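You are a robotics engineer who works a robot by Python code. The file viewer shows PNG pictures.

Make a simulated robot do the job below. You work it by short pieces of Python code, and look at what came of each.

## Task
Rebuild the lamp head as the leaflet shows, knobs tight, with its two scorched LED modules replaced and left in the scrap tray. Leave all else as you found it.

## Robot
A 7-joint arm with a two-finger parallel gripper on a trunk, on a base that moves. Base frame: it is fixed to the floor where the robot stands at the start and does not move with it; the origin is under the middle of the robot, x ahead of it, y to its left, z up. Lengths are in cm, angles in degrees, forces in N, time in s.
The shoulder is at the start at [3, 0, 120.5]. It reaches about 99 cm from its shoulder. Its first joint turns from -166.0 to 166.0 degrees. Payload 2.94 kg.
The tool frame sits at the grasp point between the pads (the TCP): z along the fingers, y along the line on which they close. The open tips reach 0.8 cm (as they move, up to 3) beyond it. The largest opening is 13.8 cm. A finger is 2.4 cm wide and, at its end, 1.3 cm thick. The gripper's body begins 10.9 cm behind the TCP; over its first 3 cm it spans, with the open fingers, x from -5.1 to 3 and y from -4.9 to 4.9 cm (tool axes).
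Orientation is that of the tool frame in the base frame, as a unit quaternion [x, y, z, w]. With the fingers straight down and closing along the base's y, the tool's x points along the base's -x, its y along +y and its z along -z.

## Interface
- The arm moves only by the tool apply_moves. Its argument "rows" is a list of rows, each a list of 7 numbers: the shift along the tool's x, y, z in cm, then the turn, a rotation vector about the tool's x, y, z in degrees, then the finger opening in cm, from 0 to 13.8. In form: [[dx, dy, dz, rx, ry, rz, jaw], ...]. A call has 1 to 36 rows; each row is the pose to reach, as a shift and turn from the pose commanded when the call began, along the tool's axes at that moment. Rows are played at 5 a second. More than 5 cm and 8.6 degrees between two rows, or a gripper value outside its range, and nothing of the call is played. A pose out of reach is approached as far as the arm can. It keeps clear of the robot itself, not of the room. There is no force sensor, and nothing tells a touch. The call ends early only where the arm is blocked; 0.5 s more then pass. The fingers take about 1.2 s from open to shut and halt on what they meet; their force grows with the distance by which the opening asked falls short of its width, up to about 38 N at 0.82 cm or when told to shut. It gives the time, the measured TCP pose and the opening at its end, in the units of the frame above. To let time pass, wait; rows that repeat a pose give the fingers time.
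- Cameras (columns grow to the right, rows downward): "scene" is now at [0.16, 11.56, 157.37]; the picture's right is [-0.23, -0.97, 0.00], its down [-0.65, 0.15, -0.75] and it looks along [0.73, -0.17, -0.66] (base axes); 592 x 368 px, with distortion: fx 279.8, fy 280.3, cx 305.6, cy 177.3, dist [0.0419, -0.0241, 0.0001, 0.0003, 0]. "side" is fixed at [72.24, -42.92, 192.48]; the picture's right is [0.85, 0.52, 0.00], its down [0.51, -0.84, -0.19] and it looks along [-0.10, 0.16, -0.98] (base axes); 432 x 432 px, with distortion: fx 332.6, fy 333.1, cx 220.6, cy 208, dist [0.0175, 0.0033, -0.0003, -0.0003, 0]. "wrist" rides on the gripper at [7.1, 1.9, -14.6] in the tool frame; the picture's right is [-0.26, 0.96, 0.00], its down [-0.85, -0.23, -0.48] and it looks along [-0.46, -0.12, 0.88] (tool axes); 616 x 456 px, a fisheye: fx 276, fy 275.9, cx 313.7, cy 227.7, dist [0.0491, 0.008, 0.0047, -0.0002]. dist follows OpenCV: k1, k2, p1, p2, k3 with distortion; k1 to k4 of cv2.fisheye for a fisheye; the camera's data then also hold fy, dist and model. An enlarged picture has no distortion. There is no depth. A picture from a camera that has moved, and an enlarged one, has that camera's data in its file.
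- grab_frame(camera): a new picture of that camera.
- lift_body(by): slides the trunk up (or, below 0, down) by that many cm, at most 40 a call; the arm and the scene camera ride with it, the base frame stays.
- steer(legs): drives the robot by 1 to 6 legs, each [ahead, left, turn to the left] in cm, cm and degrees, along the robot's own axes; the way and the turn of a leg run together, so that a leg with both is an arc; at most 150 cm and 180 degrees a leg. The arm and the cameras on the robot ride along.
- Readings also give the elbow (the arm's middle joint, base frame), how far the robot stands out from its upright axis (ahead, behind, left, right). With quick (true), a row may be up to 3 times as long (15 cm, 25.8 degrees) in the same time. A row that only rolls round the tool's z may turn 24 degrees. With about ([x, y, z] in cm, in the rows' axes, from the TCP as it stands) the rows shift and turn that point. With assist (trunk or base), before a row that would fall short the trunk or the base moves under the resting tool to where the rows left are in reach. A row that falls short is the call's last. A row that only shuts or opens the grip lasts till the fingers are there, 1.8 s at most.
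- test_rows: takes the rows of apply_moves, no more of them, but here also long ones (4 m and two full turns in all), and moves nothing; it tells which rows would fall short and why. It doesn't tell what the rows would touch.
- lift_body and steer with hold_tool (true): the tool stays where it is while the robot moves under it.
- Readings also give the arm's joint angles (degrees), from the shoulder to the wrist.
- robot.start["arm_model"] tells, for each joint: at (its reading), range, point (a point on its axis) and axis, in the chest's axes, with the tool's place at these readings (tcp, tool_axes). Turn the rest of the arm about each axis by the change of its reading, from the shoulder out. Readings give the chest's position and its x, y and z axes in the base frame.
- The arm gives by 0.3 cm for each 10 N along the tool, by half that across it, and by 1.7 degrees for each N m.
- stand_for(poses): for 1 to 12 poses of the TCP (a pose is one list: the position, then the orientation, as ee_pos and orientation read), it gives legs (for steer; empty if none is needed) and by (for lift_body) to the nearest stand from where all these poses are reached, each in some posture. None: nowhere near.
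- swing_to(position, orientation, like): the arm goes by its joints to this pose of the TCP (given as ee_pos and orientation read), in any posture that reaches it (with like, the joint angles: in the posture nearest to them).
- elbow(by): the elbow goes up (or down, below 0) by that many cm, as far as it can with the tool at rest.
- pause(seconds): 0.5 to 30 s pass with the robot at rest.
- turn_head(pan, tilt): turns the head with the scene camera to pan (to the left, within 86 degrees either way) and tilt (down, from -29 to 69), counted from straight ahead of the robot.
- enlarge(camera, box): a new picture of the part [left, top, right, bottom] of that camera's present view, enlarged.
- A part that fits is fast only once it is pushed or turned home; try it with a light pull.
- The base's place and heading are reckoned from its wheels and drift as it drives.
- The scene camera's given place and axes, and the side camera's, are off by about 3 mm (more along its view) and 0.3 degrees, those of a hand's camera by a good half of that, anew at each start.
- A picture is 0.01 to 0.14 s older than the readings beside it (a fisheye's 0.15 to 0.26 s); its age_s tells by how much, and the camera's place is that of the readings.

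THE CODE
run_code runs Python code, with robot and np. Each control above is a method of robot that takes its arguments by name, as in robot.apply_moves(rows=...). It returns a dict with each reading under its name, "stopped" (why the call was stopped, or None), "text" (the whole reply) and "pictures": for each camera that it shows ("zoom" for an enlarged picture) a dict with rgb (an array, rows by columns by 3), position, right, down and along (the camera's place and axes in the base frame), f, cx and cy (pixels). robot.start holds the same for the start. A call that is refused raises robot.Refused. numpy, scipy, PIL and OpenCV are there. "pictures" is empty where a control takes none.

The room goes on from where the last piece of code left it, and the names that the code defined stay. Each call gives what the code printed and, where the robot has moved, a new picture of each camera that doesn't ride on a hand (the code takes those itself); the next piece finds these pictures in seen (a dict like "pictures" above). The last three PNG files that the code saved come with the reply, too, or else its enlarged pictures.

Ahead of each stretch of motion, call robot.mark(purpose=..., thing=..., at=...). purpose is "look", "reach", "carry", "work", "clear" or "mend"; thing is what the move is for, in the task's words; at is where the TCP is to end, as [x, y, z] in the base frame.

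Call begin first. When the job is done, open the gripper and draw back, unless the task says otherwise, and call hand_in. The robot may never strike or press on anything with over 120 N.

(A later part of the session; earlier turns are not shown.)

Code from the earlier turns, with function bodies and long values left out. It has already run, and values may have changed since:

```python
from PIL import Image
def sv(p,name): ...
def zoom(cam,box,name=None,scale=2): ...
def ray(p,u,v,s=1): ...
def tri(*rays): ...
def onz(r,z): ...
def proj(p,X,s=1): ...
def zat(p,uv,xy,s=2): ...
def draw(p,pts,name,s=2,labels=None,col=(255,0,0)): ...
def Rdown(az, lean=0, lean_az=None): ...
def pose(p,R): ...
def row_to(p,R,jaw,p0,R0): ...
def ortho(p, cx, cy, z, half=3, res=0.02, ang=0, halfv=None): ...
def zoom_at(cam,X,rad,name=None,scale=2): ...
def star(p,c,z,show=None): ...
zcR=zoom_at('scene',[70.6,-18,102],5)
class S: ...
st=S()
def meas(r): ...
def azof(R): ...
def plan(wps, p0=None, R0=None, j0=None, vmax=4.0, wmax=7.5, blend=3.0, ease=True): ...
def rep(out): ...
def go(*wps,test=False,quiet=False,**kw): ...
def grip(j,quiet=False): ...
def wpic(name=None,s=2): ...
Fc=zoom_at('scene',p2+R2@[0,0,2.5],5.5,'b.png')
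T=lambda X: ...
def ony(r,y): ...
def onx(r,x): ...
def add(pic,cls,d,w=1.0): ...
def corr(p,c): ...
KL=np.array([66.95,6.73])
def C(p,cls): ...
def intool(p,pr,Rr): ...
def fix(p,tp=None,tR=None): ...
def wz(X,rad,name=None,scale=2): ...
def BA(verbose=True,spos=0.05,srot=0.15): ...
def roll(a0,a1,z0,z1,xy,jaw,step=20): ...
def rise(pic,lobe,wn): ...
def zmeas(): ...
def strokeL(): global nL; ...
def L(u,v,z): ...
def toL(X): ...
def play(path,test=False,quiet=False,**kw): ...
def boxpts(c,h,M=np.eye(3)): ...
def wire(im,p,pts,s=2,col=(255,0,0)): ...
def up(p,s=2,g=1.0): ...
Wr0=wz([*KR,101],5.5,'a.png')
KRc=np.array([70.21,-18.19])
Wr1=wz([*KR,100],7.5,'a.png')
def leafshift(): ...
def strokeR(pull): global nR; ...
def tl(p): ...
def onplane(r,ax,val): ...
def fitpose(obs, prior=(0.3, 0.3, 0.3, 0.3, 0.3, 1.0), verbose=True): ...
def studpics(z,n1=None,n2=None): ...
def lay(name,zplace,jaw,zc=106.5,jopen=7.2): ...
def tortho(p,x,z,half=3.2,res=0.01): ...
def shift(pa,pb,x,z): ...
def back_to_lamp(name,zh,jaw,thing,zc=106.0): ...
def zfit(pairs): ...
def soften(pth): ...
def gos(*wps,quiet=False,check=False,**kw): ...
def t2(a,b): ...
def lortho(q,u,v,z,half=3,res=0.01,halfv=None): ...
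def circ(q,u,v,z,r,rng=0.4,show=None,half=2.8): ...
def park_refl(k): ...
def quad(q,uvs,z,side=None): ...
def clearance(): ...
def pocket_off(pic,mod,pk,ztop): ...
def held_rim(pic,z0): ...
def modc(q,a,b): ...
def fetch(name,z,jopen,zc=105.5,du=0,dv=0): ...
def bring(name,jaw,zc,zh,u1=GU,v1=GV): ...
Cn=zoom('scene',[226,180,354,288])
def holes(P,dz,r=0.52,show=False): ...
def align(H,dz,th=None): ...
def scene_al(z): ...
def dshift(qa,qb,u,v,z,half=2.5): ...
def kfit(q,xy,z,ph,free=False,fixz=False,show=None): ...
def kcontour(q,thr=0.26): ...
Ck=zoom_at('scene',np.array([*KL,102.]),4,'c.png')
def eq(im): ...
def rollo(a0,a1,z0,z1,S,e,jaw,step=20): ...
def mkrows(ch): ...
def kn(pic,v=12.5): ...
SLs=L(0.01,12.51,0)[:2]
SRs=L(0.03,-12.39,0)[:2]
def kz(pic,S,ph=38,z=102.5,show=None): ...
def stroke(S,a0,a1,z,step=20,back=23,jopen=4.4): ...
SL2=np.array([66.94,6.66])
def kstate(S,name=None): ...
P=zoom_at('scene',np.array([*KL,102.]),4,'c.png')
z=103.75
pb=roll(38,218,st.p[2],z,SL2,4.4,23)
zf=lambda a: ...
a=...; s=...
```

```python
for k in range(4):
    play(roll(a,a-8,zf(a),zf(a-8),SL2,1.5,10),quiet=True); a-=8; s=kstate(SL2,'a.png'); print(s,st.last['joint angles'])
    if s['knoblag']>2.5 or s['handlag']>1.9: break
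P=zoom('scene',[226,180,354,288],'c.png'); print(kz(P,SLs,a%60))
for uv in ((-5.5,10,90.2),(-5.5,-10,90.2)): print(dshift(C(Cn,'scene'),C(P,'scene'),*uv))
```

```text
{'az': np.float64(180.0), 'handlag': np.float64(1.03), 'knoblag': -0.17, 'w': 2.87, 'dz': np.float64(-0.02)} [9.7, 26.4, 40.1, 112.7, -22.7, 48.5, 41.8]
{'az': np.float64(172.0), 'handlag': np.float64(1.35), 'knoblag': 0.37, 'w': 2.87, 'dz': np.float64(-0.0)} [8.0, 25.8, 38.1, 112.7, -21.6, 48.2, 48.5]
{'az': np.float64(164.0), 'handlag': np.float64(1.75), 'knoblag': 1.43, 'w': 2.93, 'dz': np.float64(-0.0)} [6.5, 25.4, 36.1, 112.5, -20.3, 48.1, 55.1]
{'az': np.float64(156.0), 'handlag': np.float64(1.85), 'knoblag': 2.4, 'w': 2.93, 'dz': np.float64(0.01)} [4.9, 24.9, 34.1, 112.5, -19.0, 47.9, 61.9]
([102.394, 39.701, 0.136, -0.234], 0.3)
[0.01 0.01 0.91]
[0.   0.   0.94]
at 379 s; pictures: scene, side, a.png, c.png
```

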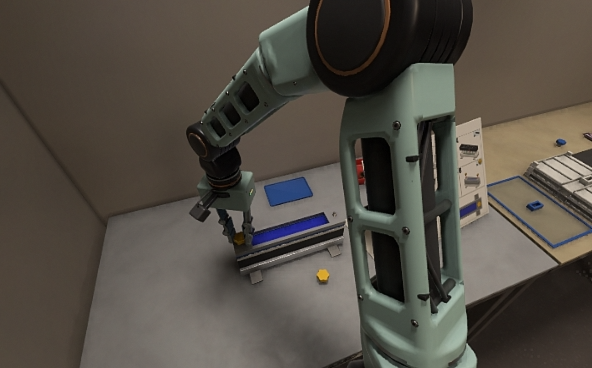

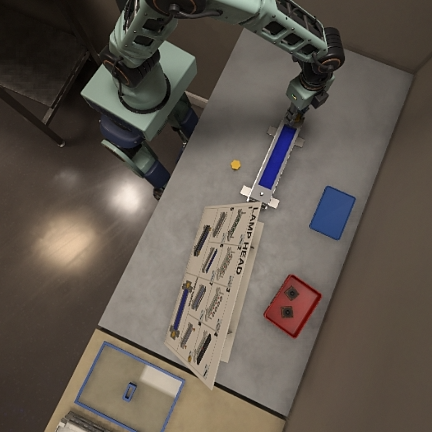

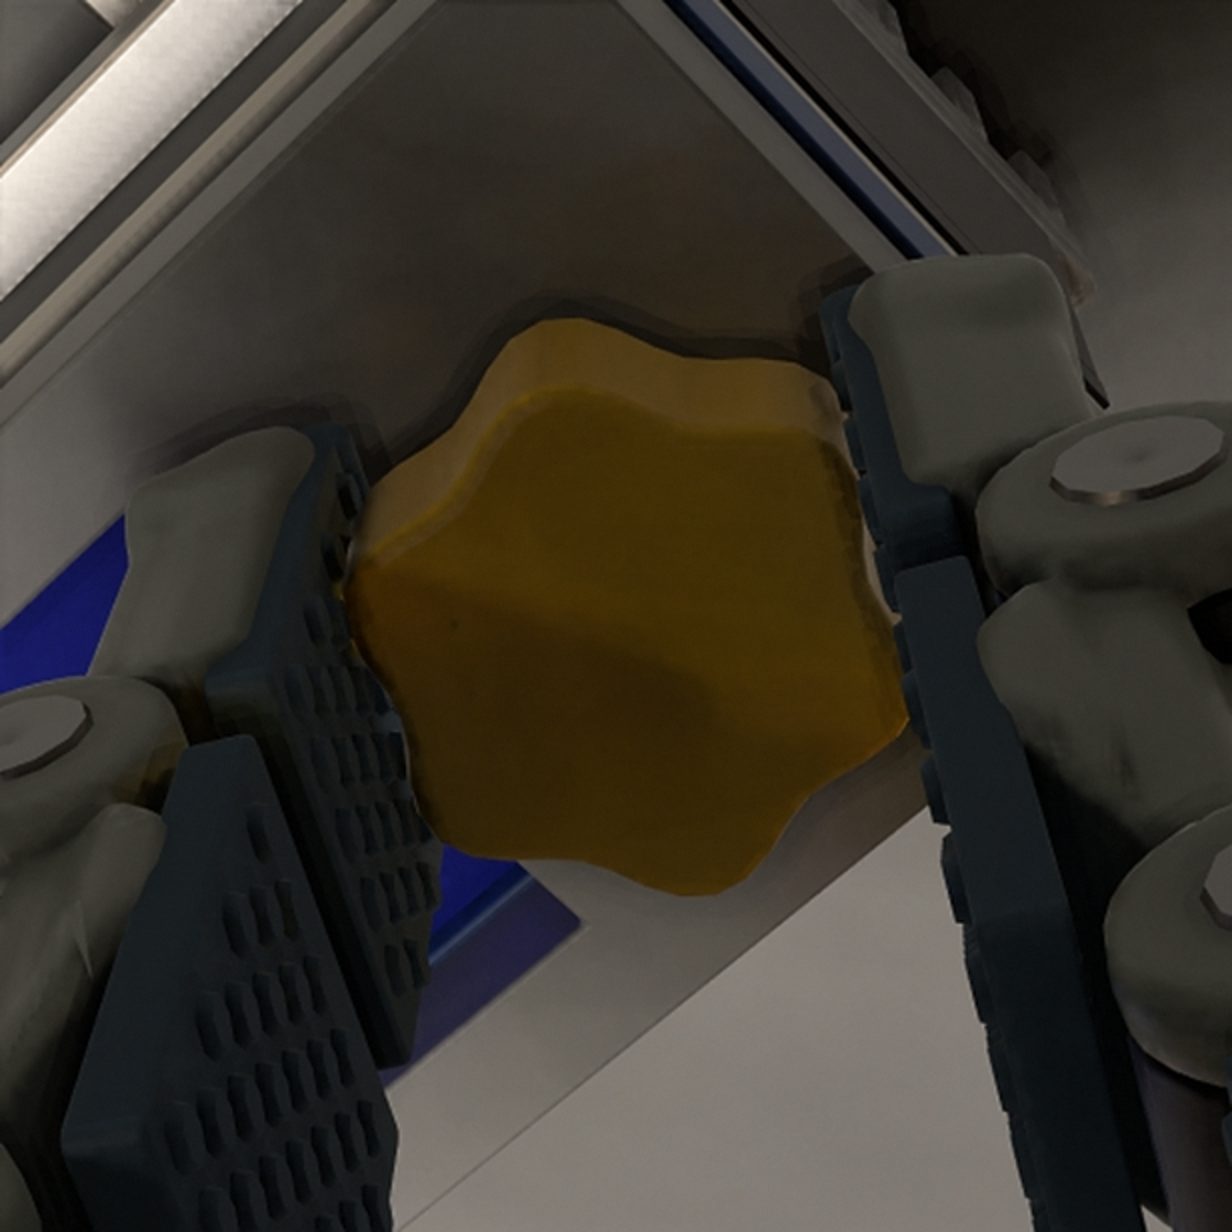

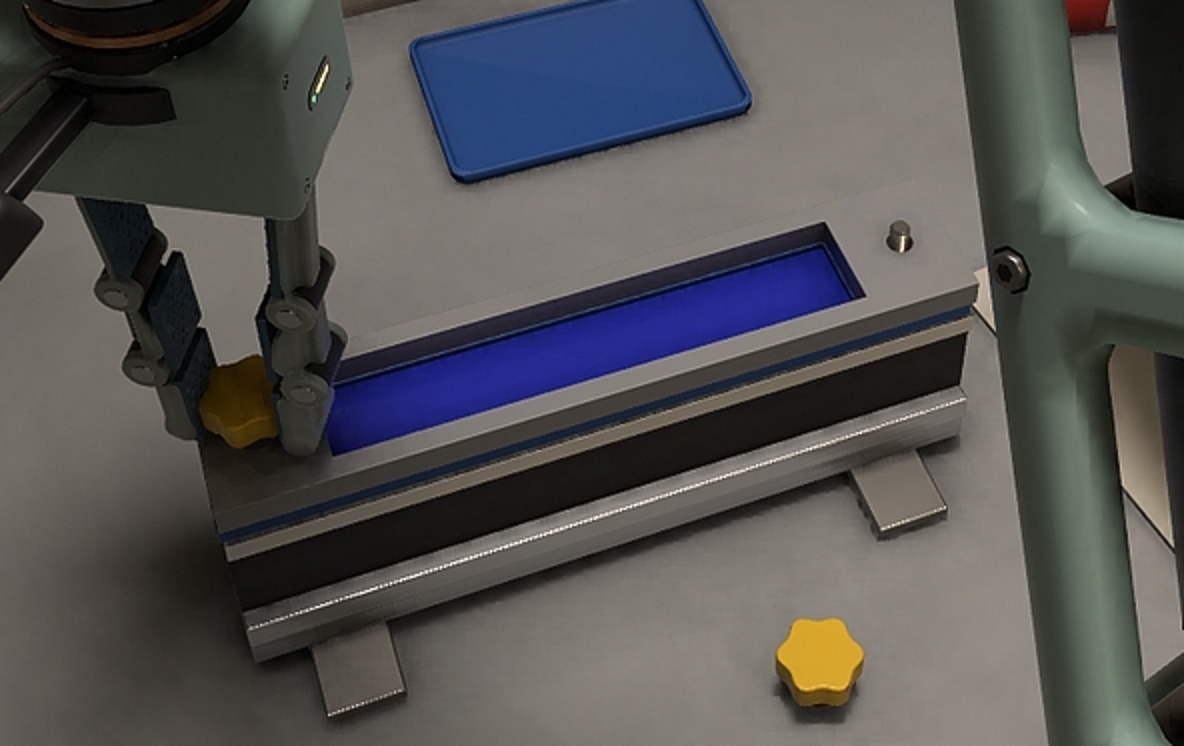

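```python
play(roll(a,a-10,zf(a),zf(a-10),SL2,1.5,10),quiet=True); a-=10; s=kstate(SL2,'a.png'); print(s)
P=zoom('scene',[226,180,354,288],'c.png')
for uv in ((-5.5,10,90.2),(-5.5,-10,90.2)): print(dshift(C(Cn,'scene'),C(P,'scene'),*uv))
```

```text
{'az': np.float64(146.0), 'handlag': np.float64(1.59), 'knoblag': 7.7, 'w': 3.04, 'dz': np.float64(-0.1)}
[0.   0.   0.91]
[-0.01 -0.01  0.94]
at 380 s; pictures: scene, side, a.png, c.png
```

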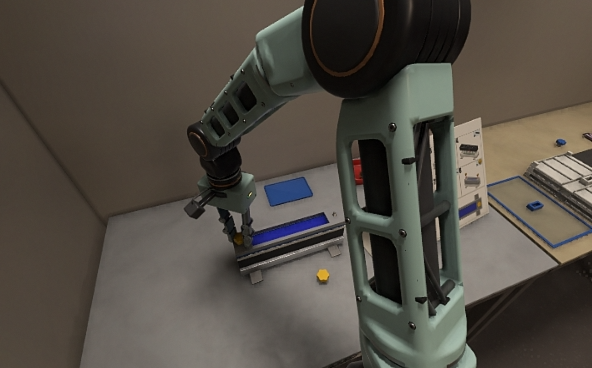

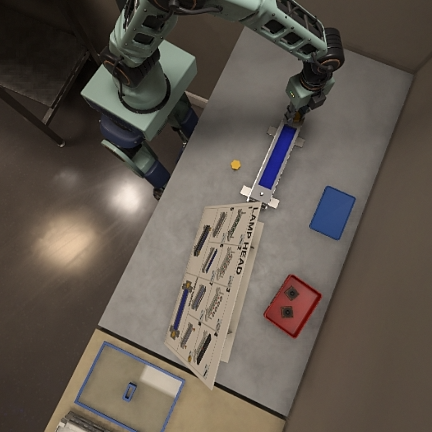

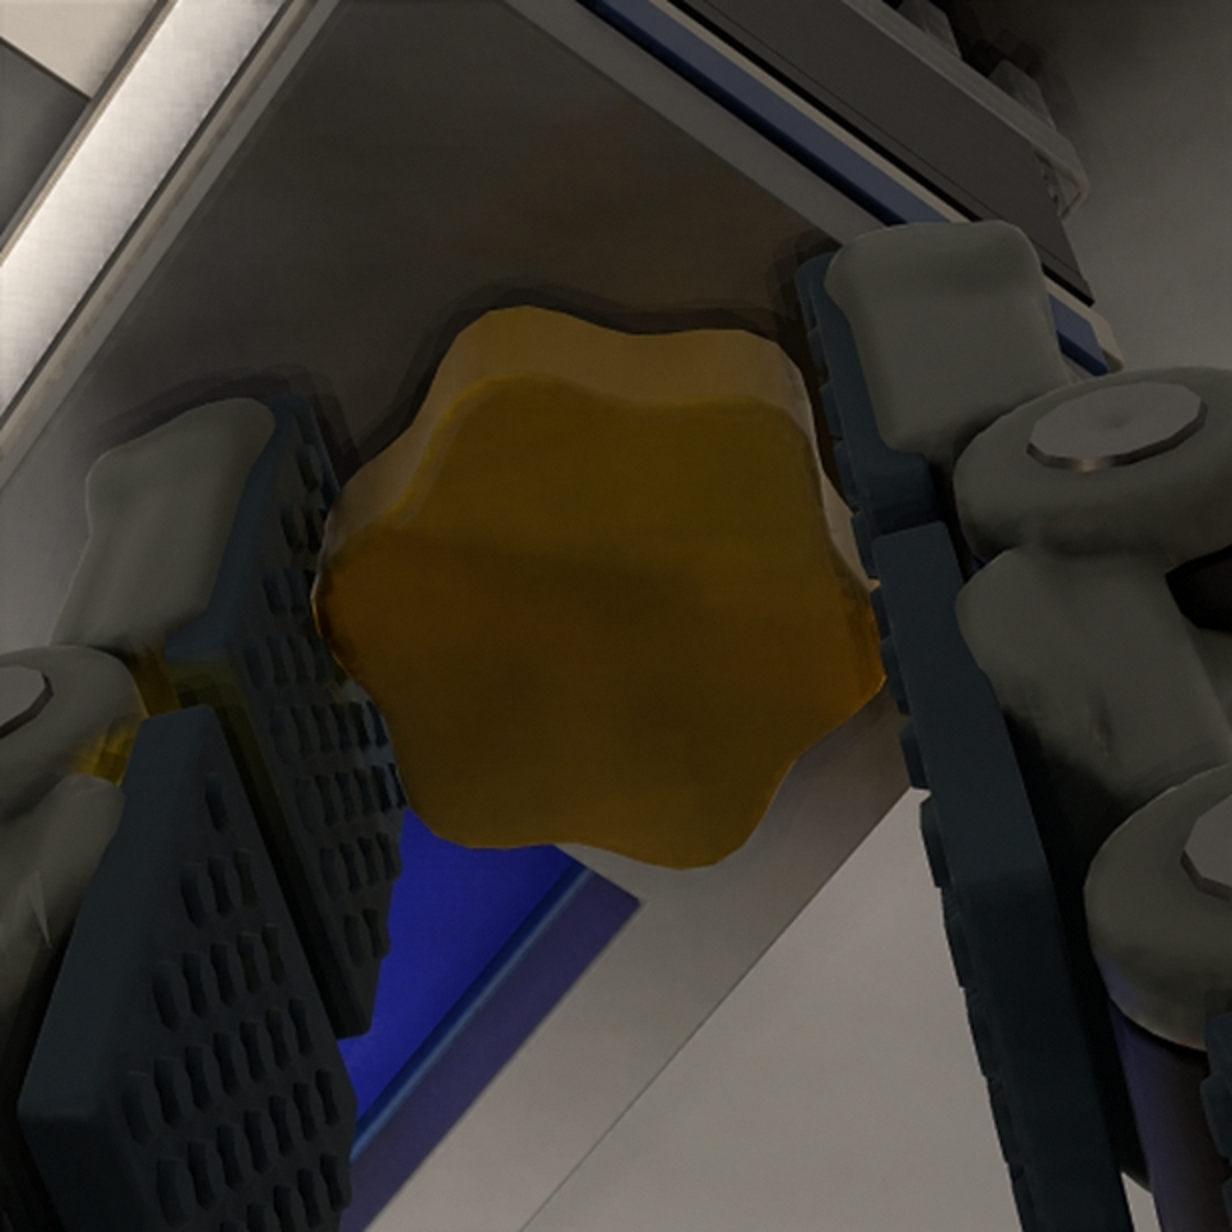

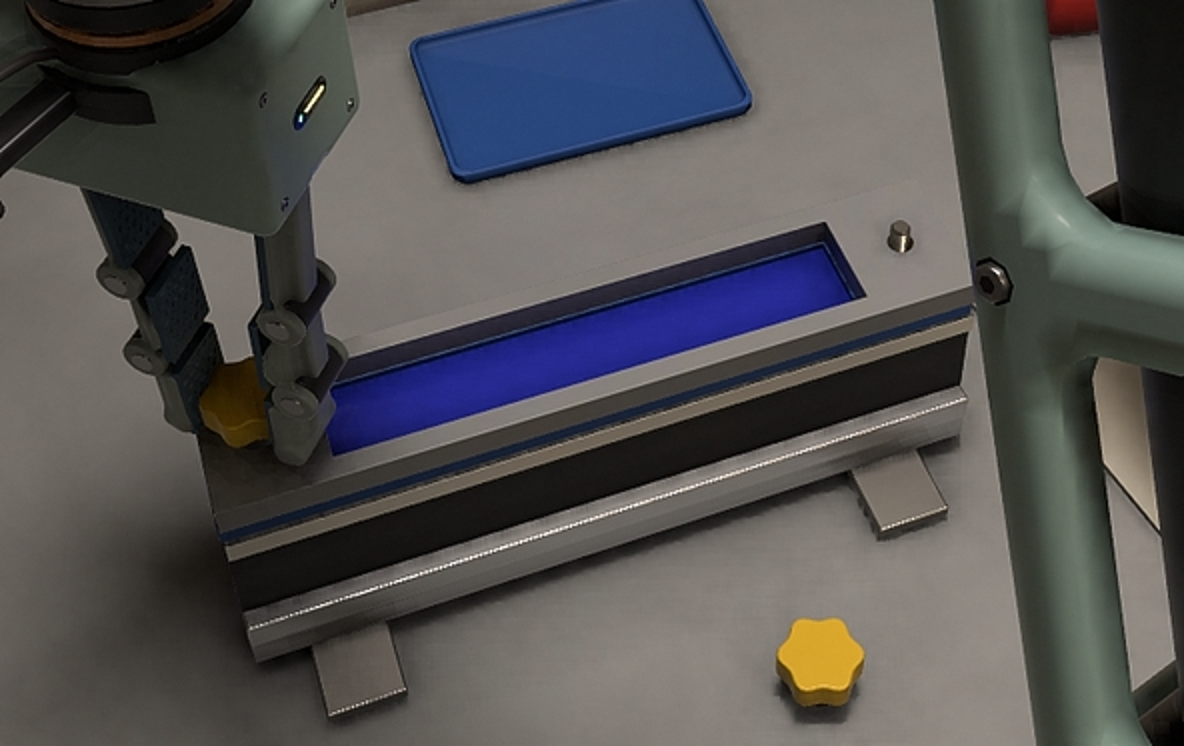

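```python
sd=C(seen['side'],'side')
BL=onz(ray(sd,205.5,205,1),90.2); TL=onz(ray(sd,262,203,1),116.5); print(BL,TL)
edge=np.linspace(BL,[71.3,-24.0,116.5],60); topE=np.linspace([71.3,-24,116.5],[82.9,-65,116.5],80); LE=np.vstack([edge,topE])
def camclear(pth):
    return np.round(min(np.linalg.norm(LE-(p+Rr@np.array([7.6,2.0,-15.6])),axis=1).min() for p,Rr,j in pth),1)
pk=np.array([58.36,-12.0]); A=317.8
wp1=[(np.array([*SL2,106.6]),Rdown(170),4.6,2.0),(np.array([61.0,-4.0,107.0]),Rdown(255),4.6,3.0),(np.array([*pk,100.5]),Rdown(305),4.6,3.0),(np.array([*pk,96.4]),Rdown(A),4.6,2.0),(np.array([*pk,96.0]),Rdown(A),4.6,0.4)]
p1=soften(plan(wp1,wmax=8.0,j0=4.6)); print(len(p1),camclear(p1))
wp2=[(np.array([*pk,95.0]),Rdown(A),1.5,1.0),(np.array([pk[0]+1,pk[1]-0.3,106.8]),Rdown(350),1.5,3.0),(np.array([*KRc,106.8]),Rdown(377.5),1.5,3.0),(np.array([*KRc,105.2]),Rdown(377.5),1.5,0.9)]
p2=plan(wp2,p0=np.array([*pk,93.9]),R0=Rdown(A),j0=1.5,wmax=8.0,blend=2.5); print(len(p2),camclear(p2))
print('turning at 103.9:',camclear(roll(377.5,17.5,103.9,103.9,KRc,1.5,5)))
```

```text
[ 56.86 -27.51  90.2 ] [ 71.66 -24.15 116.5 ]
25 8.2
13 7.9
turning at 103.9: 3.0
at 380 s; pictures: none, as the robot has not moved
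```

```python
robot.mark(purpose='clear',thing='left knob',at=[*SL2,106.6])
grip(4.6,quiet=True); print(kstate(SL2))
robot.mark(purpose='reach',thing='right knob',at=[*pk,93.95])
gos(*wp1,check=True,wmax=8.0)
K0r=wz(np.array([*pk,92.2]),3.0,'a.png')
_kc=kcontour
kcontour=lambda q: _kc(q,0.14)
print(kfit(C(K0r,'wrist'),pk,92.2,17.8,free=True,fixz=True,show='b.png'))
kcontour=_kc
P=zoom_at('scene',np.array([*KL,102.]),4,'c.png'); print(kz(P,SLs,35))
```

```text
{'az': np.float64(146.0), 'handlag': np.float64(0.03), 'knoblag': 10.77, 'w': 4.54, 'dz': np.float64(0.11)}
every row is in reach
t 386.8 tcp [ 58.54 -11.78  96.03] err [0.18 0.22 0.03] az 317.7 roterr [ 0.    0.   -0.11] w 4.54 q [53.4, 30.5, 57.4, 137.7, -48.8, 34.8, -94.4] chest [23.6, -10.67, 120.46]
(array([ 58.2 , -12.02,  92.2 ,  17.79,   1.46,   0.12,   0.  ,   1.11]), 0.0048)
([102.328, 36.723, 0.015, -0.075], 0.6)
at 387 s; pictures: scene, side, a.png, b.png, c.png
```

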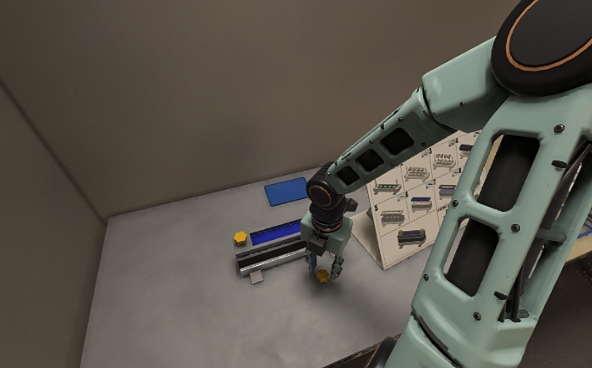

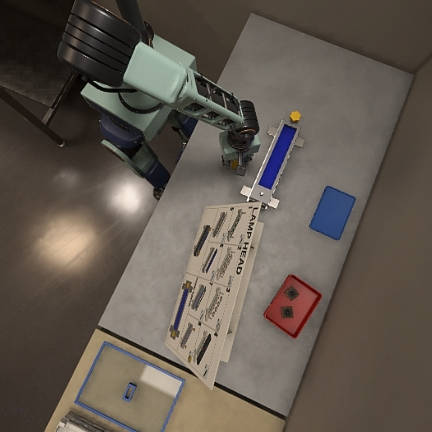

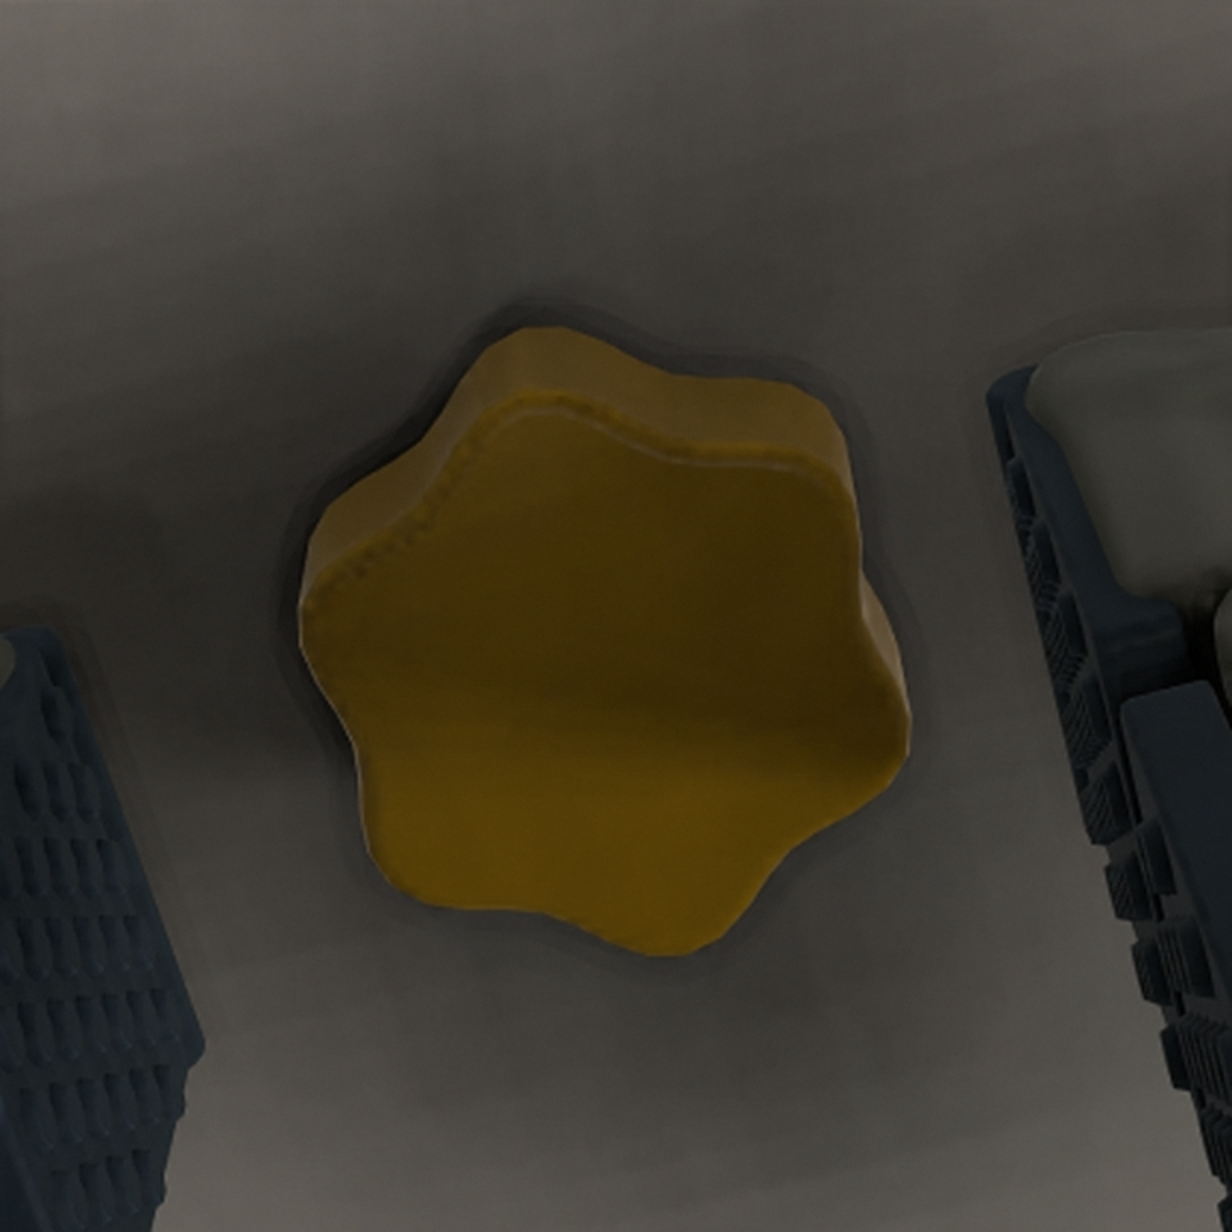

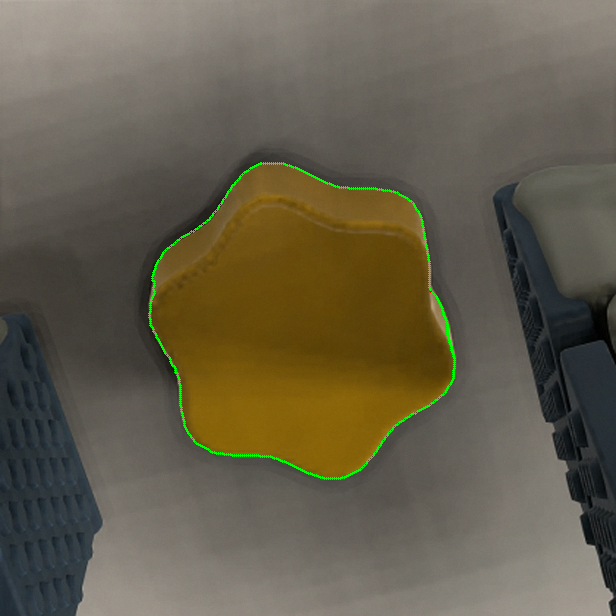

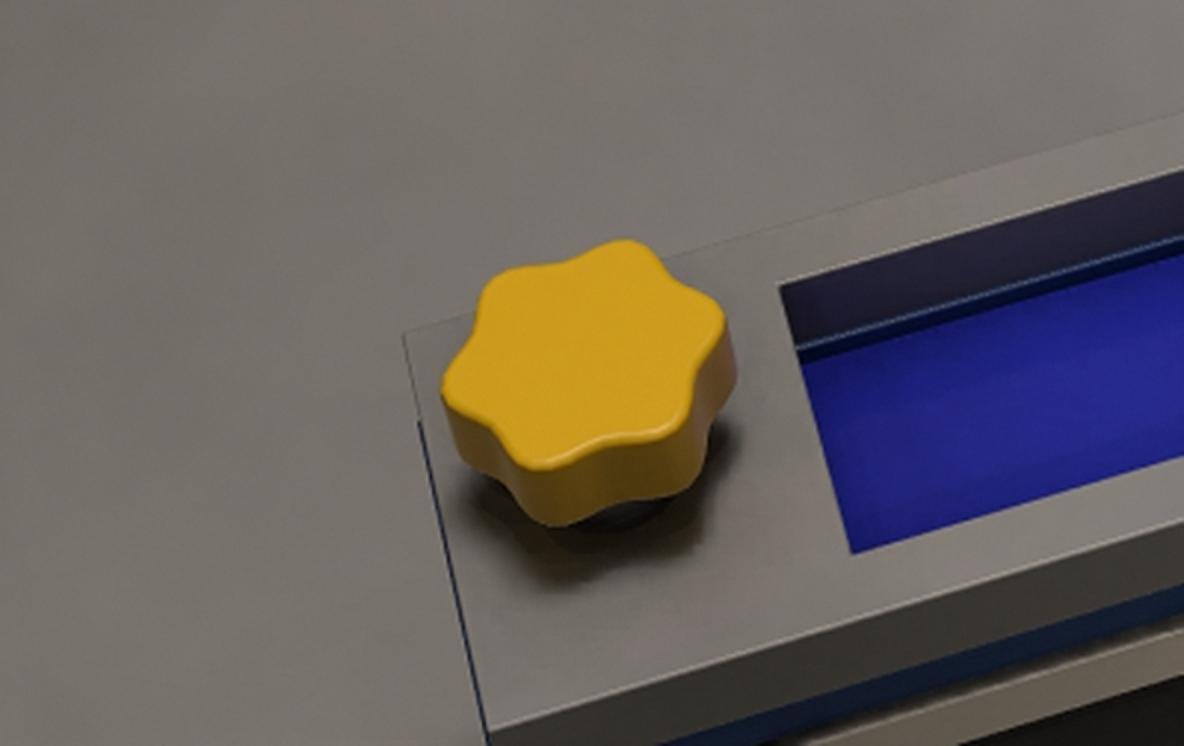

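```python
pk=np.array([58.21,-12.03]); A=317.8
robot.mark(purpose='reach',thing='right knob',at=[*pk,93.95])
gos((np.array([*pk,94.35]),Rdown(A),4.6,1.0),(np.array([*pk,93.95]),Rdown(A),4.6,0.4),quiet=True)
grip(1.5)
assert 2.6<st.last['width']<3.1
robot.mark(purpose='carry',thing='right knob',at=[*KRc,105.4])
gos((np.array([*pk,95.2]),Rdown(A),1.5,1.0),(np.array([pk[0]+1,pk[1]-0.3,107.0]),Rdown(350),1.5,3.0),(np.array([*KRc,107.0]),Rdown(377.5),1.5,3.0),(np.array([*KRc,105.75]),Rdown(377.5),1.5,0.9),(np.array([*KRc,105.4]),Rdown(377.5),1.5,0.35),check=True,wmax=8.0,blend=2.5)
K2r=wz(np.array([*KRc,102.8]),6.5,'b.png')
Ckr=zoom_at('scene',np.array([*KRc,102.]),4,'c.png')
print(leafshift(),clearance())
print(azof(Wr1['tool'][1]),azof(Wr0['tool'][1]))
qa,qb=C(Wr1,'wrist'),C(K2r,'wrist')
a=lortho(qa,0,-12,99.85,5,0.016); b=lortho(qb,0,-12,99.85,5,0.016)
Image.fromarray(np.hstack([eq(a),eq(b)])).save('a.png')
```

```text
t 388.7 tcp [ 58.25 -11.79  93.89] err [ 0.04  0.24 -0.06] az 318.1 roterr [-0.04 -0.11  0.26] w 2.89 q [49.3, 32.7, 52.3, 138.2, -53.9, 32.1, -90.6] chest [23.6, -10.67, 120.46]
every row is in reach
t 391.6 tcp [ 70.19 -18.02 105.31] err [-0.02  0.17 -0.09] az 17.5 roterr [-0.08 -0.24 -0.01] w 2.89 q [65.0, 46.5, 76.6, 111.0, -50.6, 66.1, -165.3] chest [23.6, -10.66, 120.43]
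[0.   0.01] (array([ 41.13, -33.36, 145.15]), array([ 70.21, -18.19, 132.6 ]), array([40.6, 17.2,  5.9]))
37.5 37.50000000000001
at 392 s; pictures: scene, side, b.png, c.png, a.png
```

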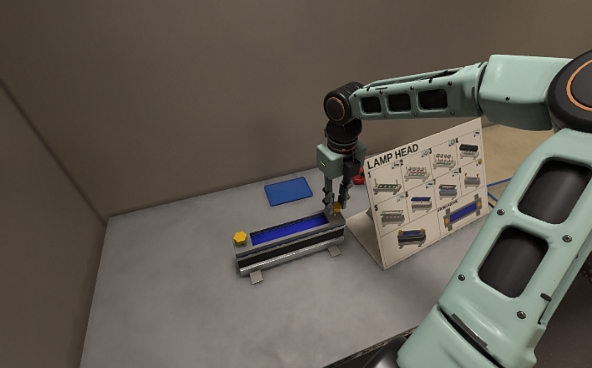

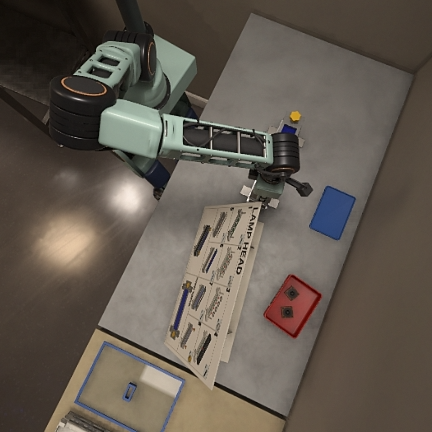

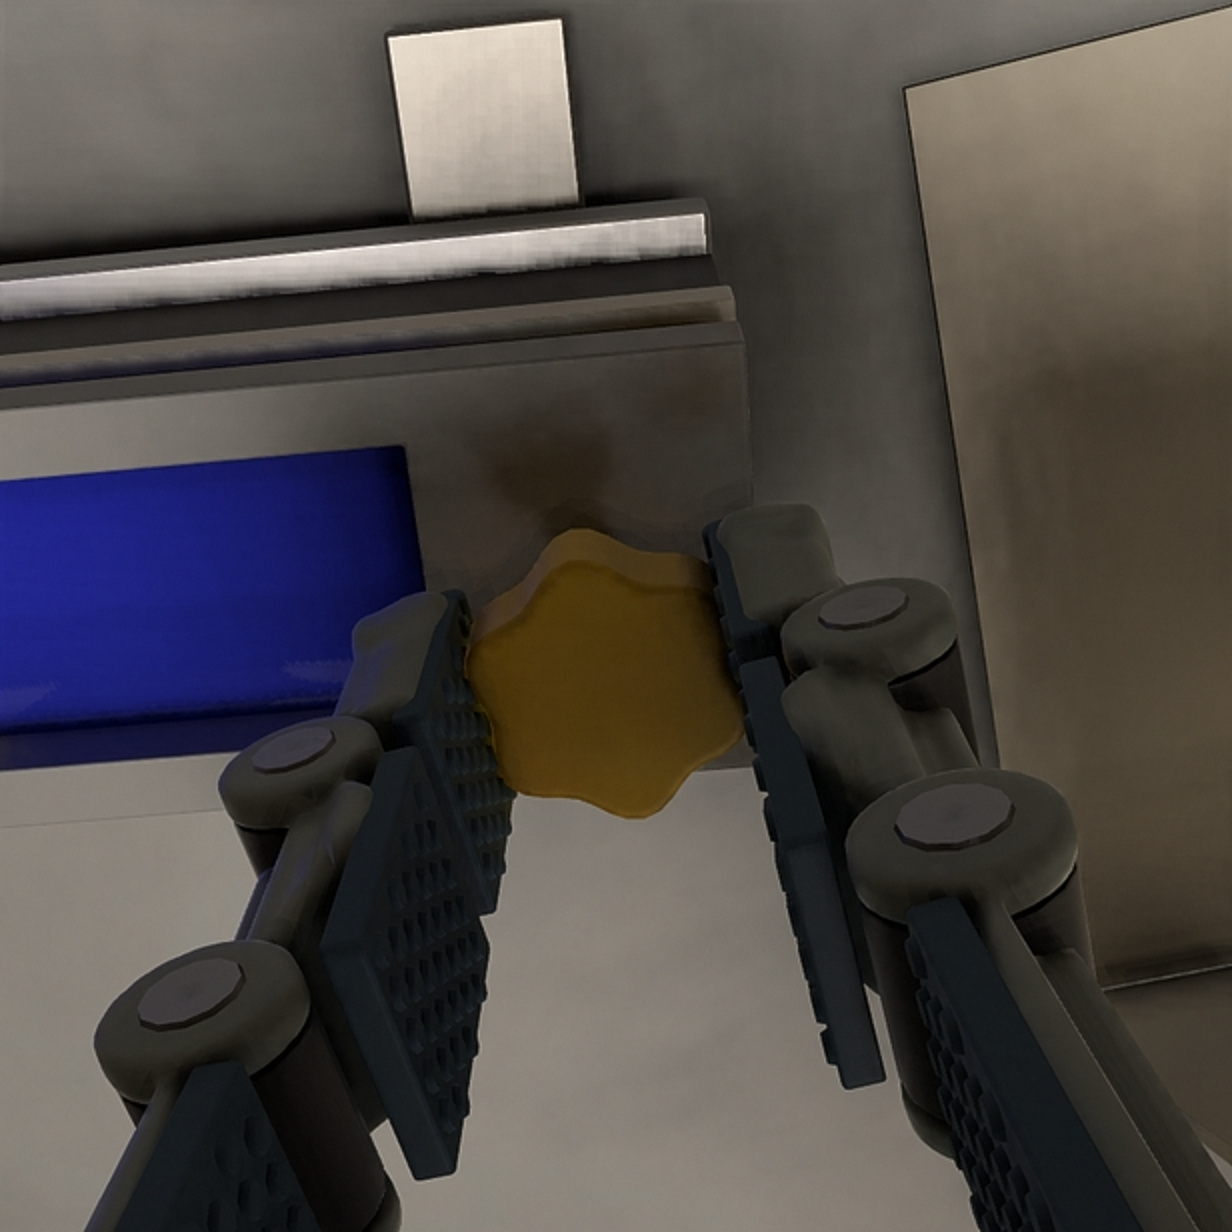

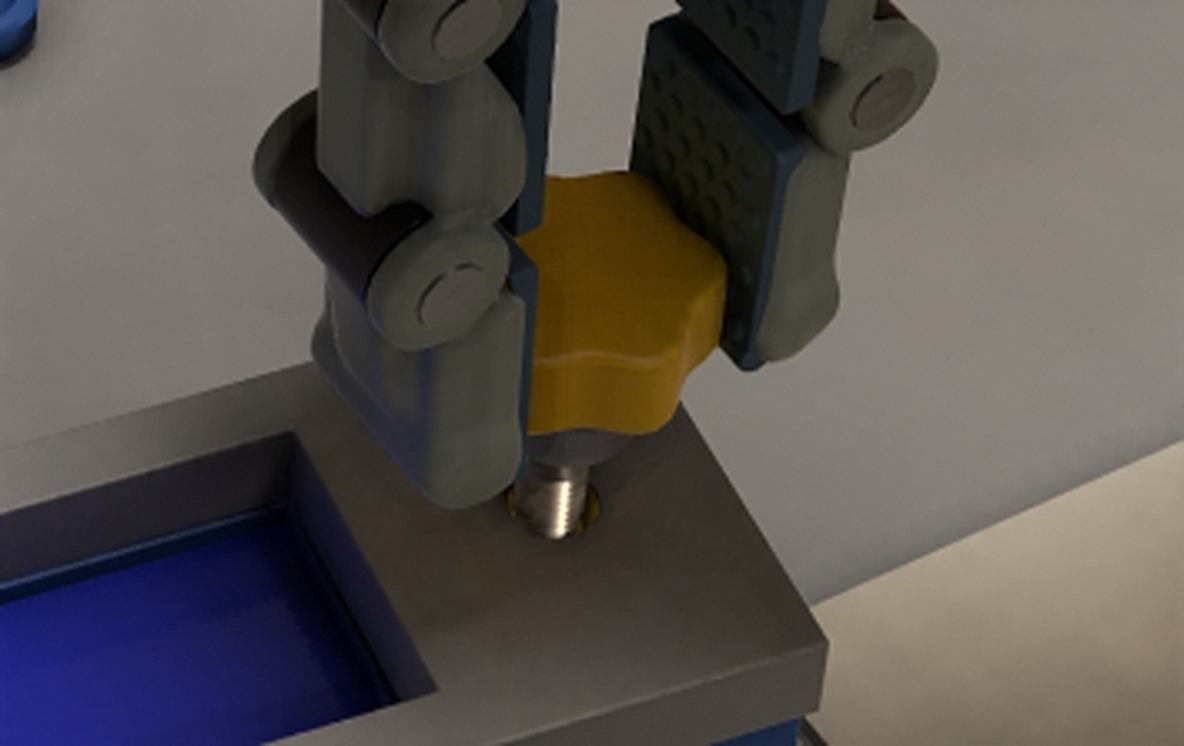

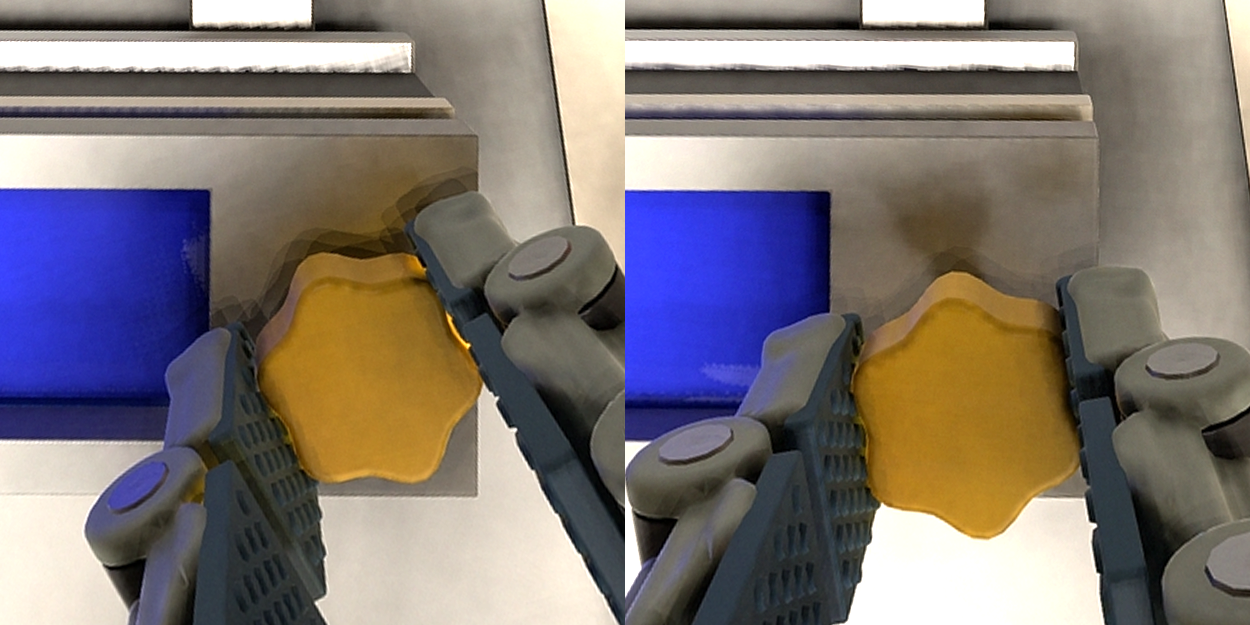

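```python
print(dshift(qa,qb,2.0,-10.4,99.85,1.3))
a=tortho(Wr1,0,1.7,2.5,0.008); b=tortho(K2r,0,1.7,2.5,0.008)
Image.fromarray(np.hstack([eq(a),eq(b)])).save('b.png')
print(kfit(qa,KRc,102.29,37.5,fixz=True),kfit(qb,KRc,103.69,17.5,fixz=True))
print(kz(Ckr,SRs,17.5,103.6,show='a.png'), kz(zcR,SRs,38), kz(Ck,SLs,38,103.7))
```

```text
[-0.02  0.06  0.99]
(array([ 70.25, -18.14, 102.29,  37.8 ]), 0.0444) (array([ 70.25, -18.11, 103.69,  14.96]), 0.0509)
([103.821, 17.219, -0.166, -0.077], 0.49) ([102.369, 37.85, -0.101, -0.077], 0.74) ([104.06, 37.88, 0.12, -0.088], 0.52)
at 392 s; pictures: b.png, a.png
```

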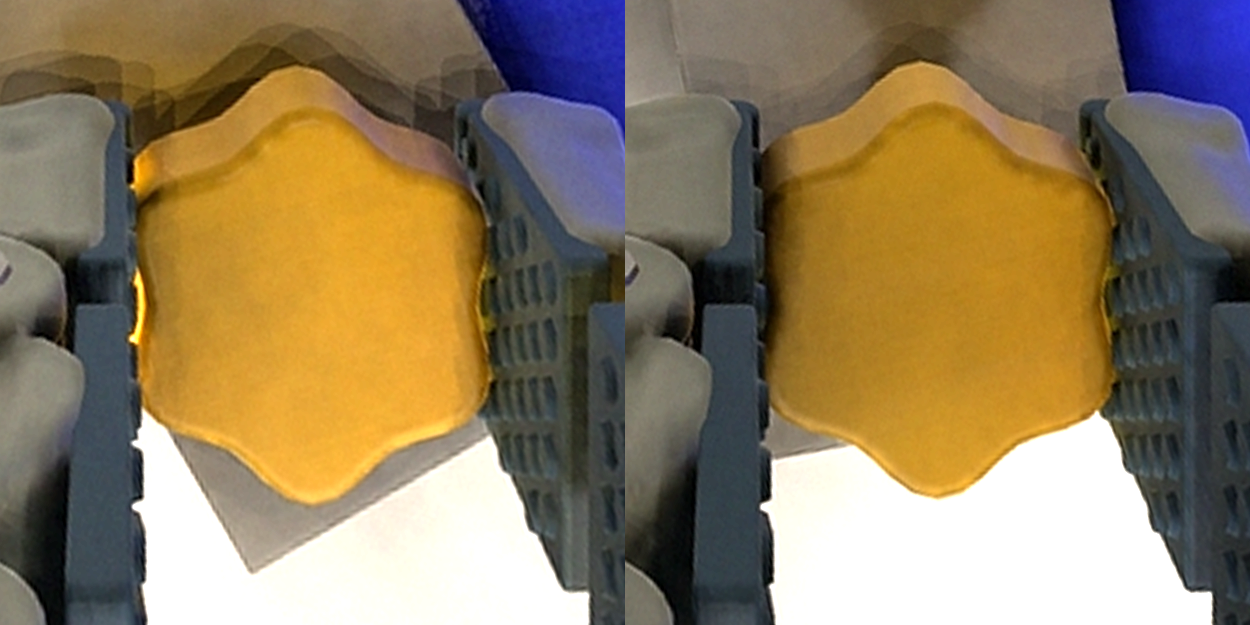

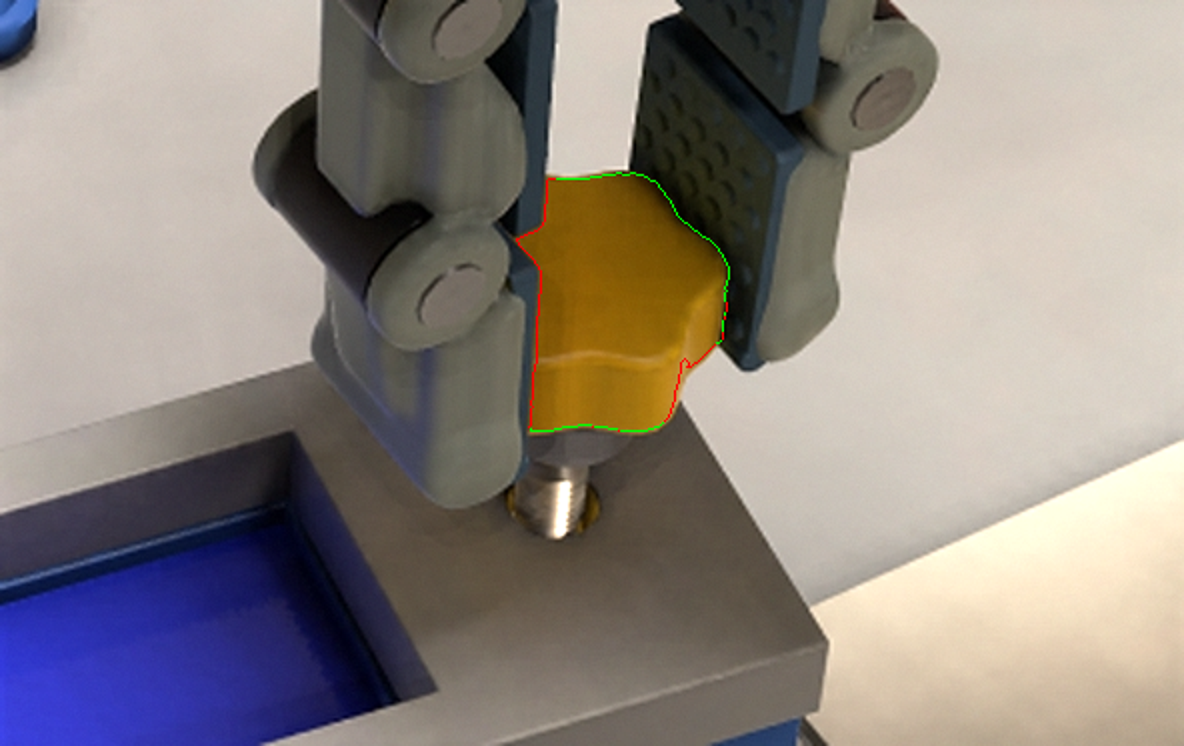

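```python
KR2=KRc+(L(-0.07,0.06,0)-L(0,0,0))[:2]; print(KR2)
R=Rdown(377.5)
robot.mark(purpose='carry',thing='right knob',at=[*KR2,104.38])
play([(np.array([*KR2,z]),R,1.5) for z in (105.25,105.05,104.85,104.65,104.48,104.4,104.38)])
print(zmeas()-st.p[2])
K3r=wz(np.array([*KRc,102.8]),6.5)
P=zoom_at('scene',np.array([*KRc,102.]),4,'c.png'); print(kz(P,SRs,17.5,102.8))
a=tortho(K2r,0,1.7,2.5,0.008); b=tortho(K3r,0,1.7,2.5,0.008)
Image.fromarray(np.hstack([eq(a),eq(b)])).save('a.png')
SR=KR2+0.04*np.array([np.cos(np.radians(17.5)),np.sin(np.radians(17.5))])
for stp in (20,18):
    play(rollo(377.5,17.5,104.35,104.2,SR,0.04,1.5,step=stp),test=True)
```

```text
[ 70.13 -18.14]
t 393.1 tcp [ 70.28 -18.01 104.45] err [0.15 0.13 0.07] az 17.5 roterr [-0.08 -0.24 -0.01] w 2.89 q [64.4, 47.0, 75.6, 111.6, -51.5, 65.0, -164.7] chest [23.55, -10.61, 120.53]
0.04000000000000625
([102.835, 17.182, -0.101, -0.076], 0.42)
every row is in reach
every row is in reach
at 393 s; pictures: scene, side, c.png, a.png
```

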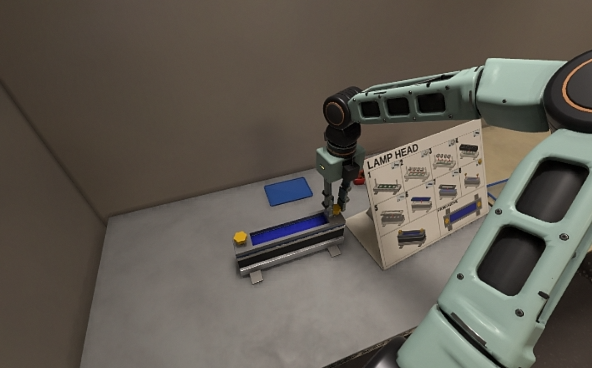

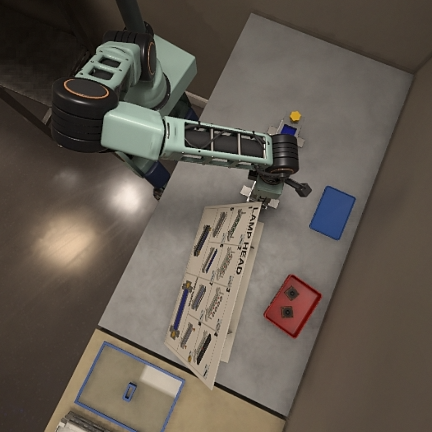

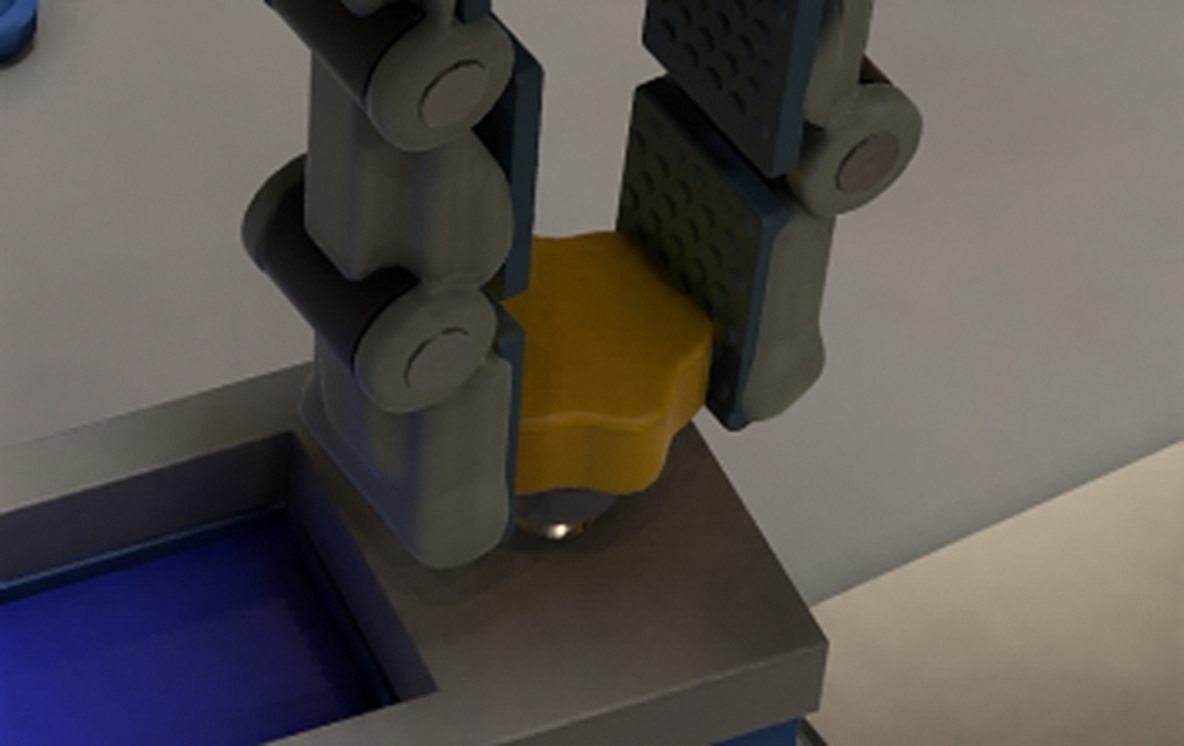

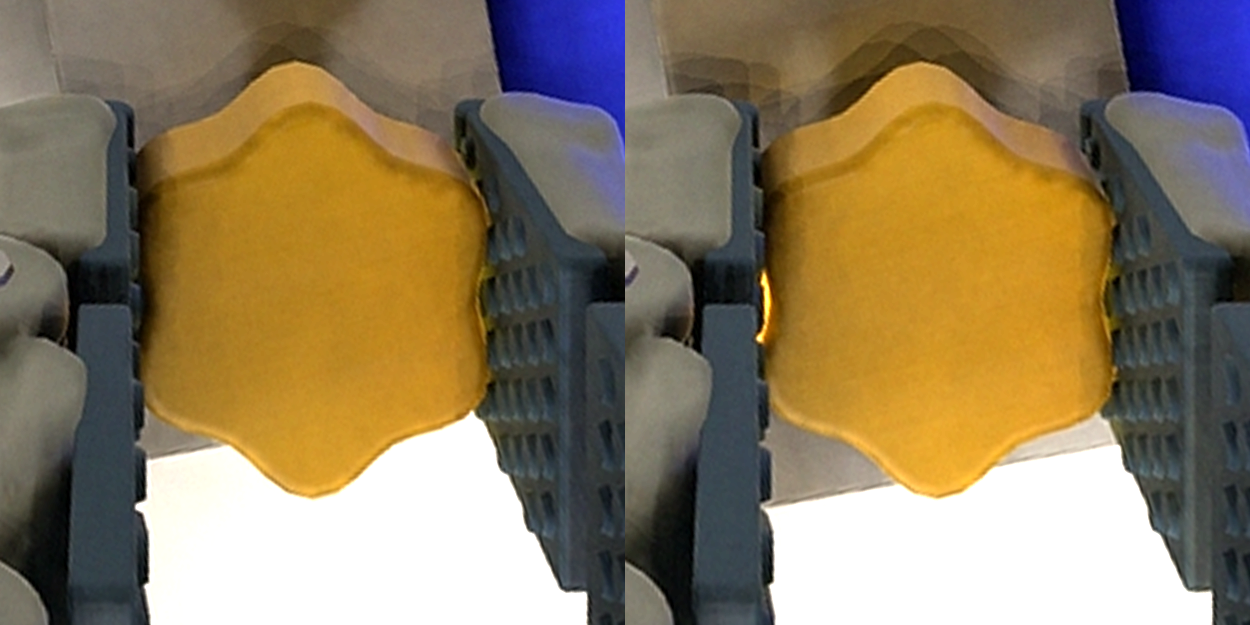

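```python
robot.mark(purpose='work',thing='right knob',at=[*SR,104.18])
pth=rollo(377.5,17.5,104.34,104.18,SR,0.04,1.5,step=18); assert play(pth,test=True); play(pth)
print(zmeas()-st.p[2],leafshift())
P=zoom_at('scene',np.array([*KRc,102.]),4,'c.png')
try: print(kz(P,SRs,17.5,102.7))
except Exception as ex: print(ex)
K4r=wz(np.array([*KRc,102.8]),6.5,'b.png')
a=tortho(K3r,0,1.7,2.5,0.008); b=tortho(K4r,0,1.7,2.5,0.008)
Image.fromarray(np.hstack([eq(a),eq(b)])).save('a.png')
```

```text
every row is in reach
t 397.8 tcp [ 70.23 -18.06 104.38] err [0.1  0.08 0.2 ] az 17.6 roterr [0.   0.   0.11] w 2.89 q [8.2, 21.3, -1.8, 111.4, 0.8, 47.2, 152.1] chest [23.56, -10.64, 120.51]
0.15499999999998693 [-0.  0.]
([102.717, 17.674, -0.133, -0.069], 0.47)
at 398 s; pictures: scene, side, c.png, b.png, a.png
```

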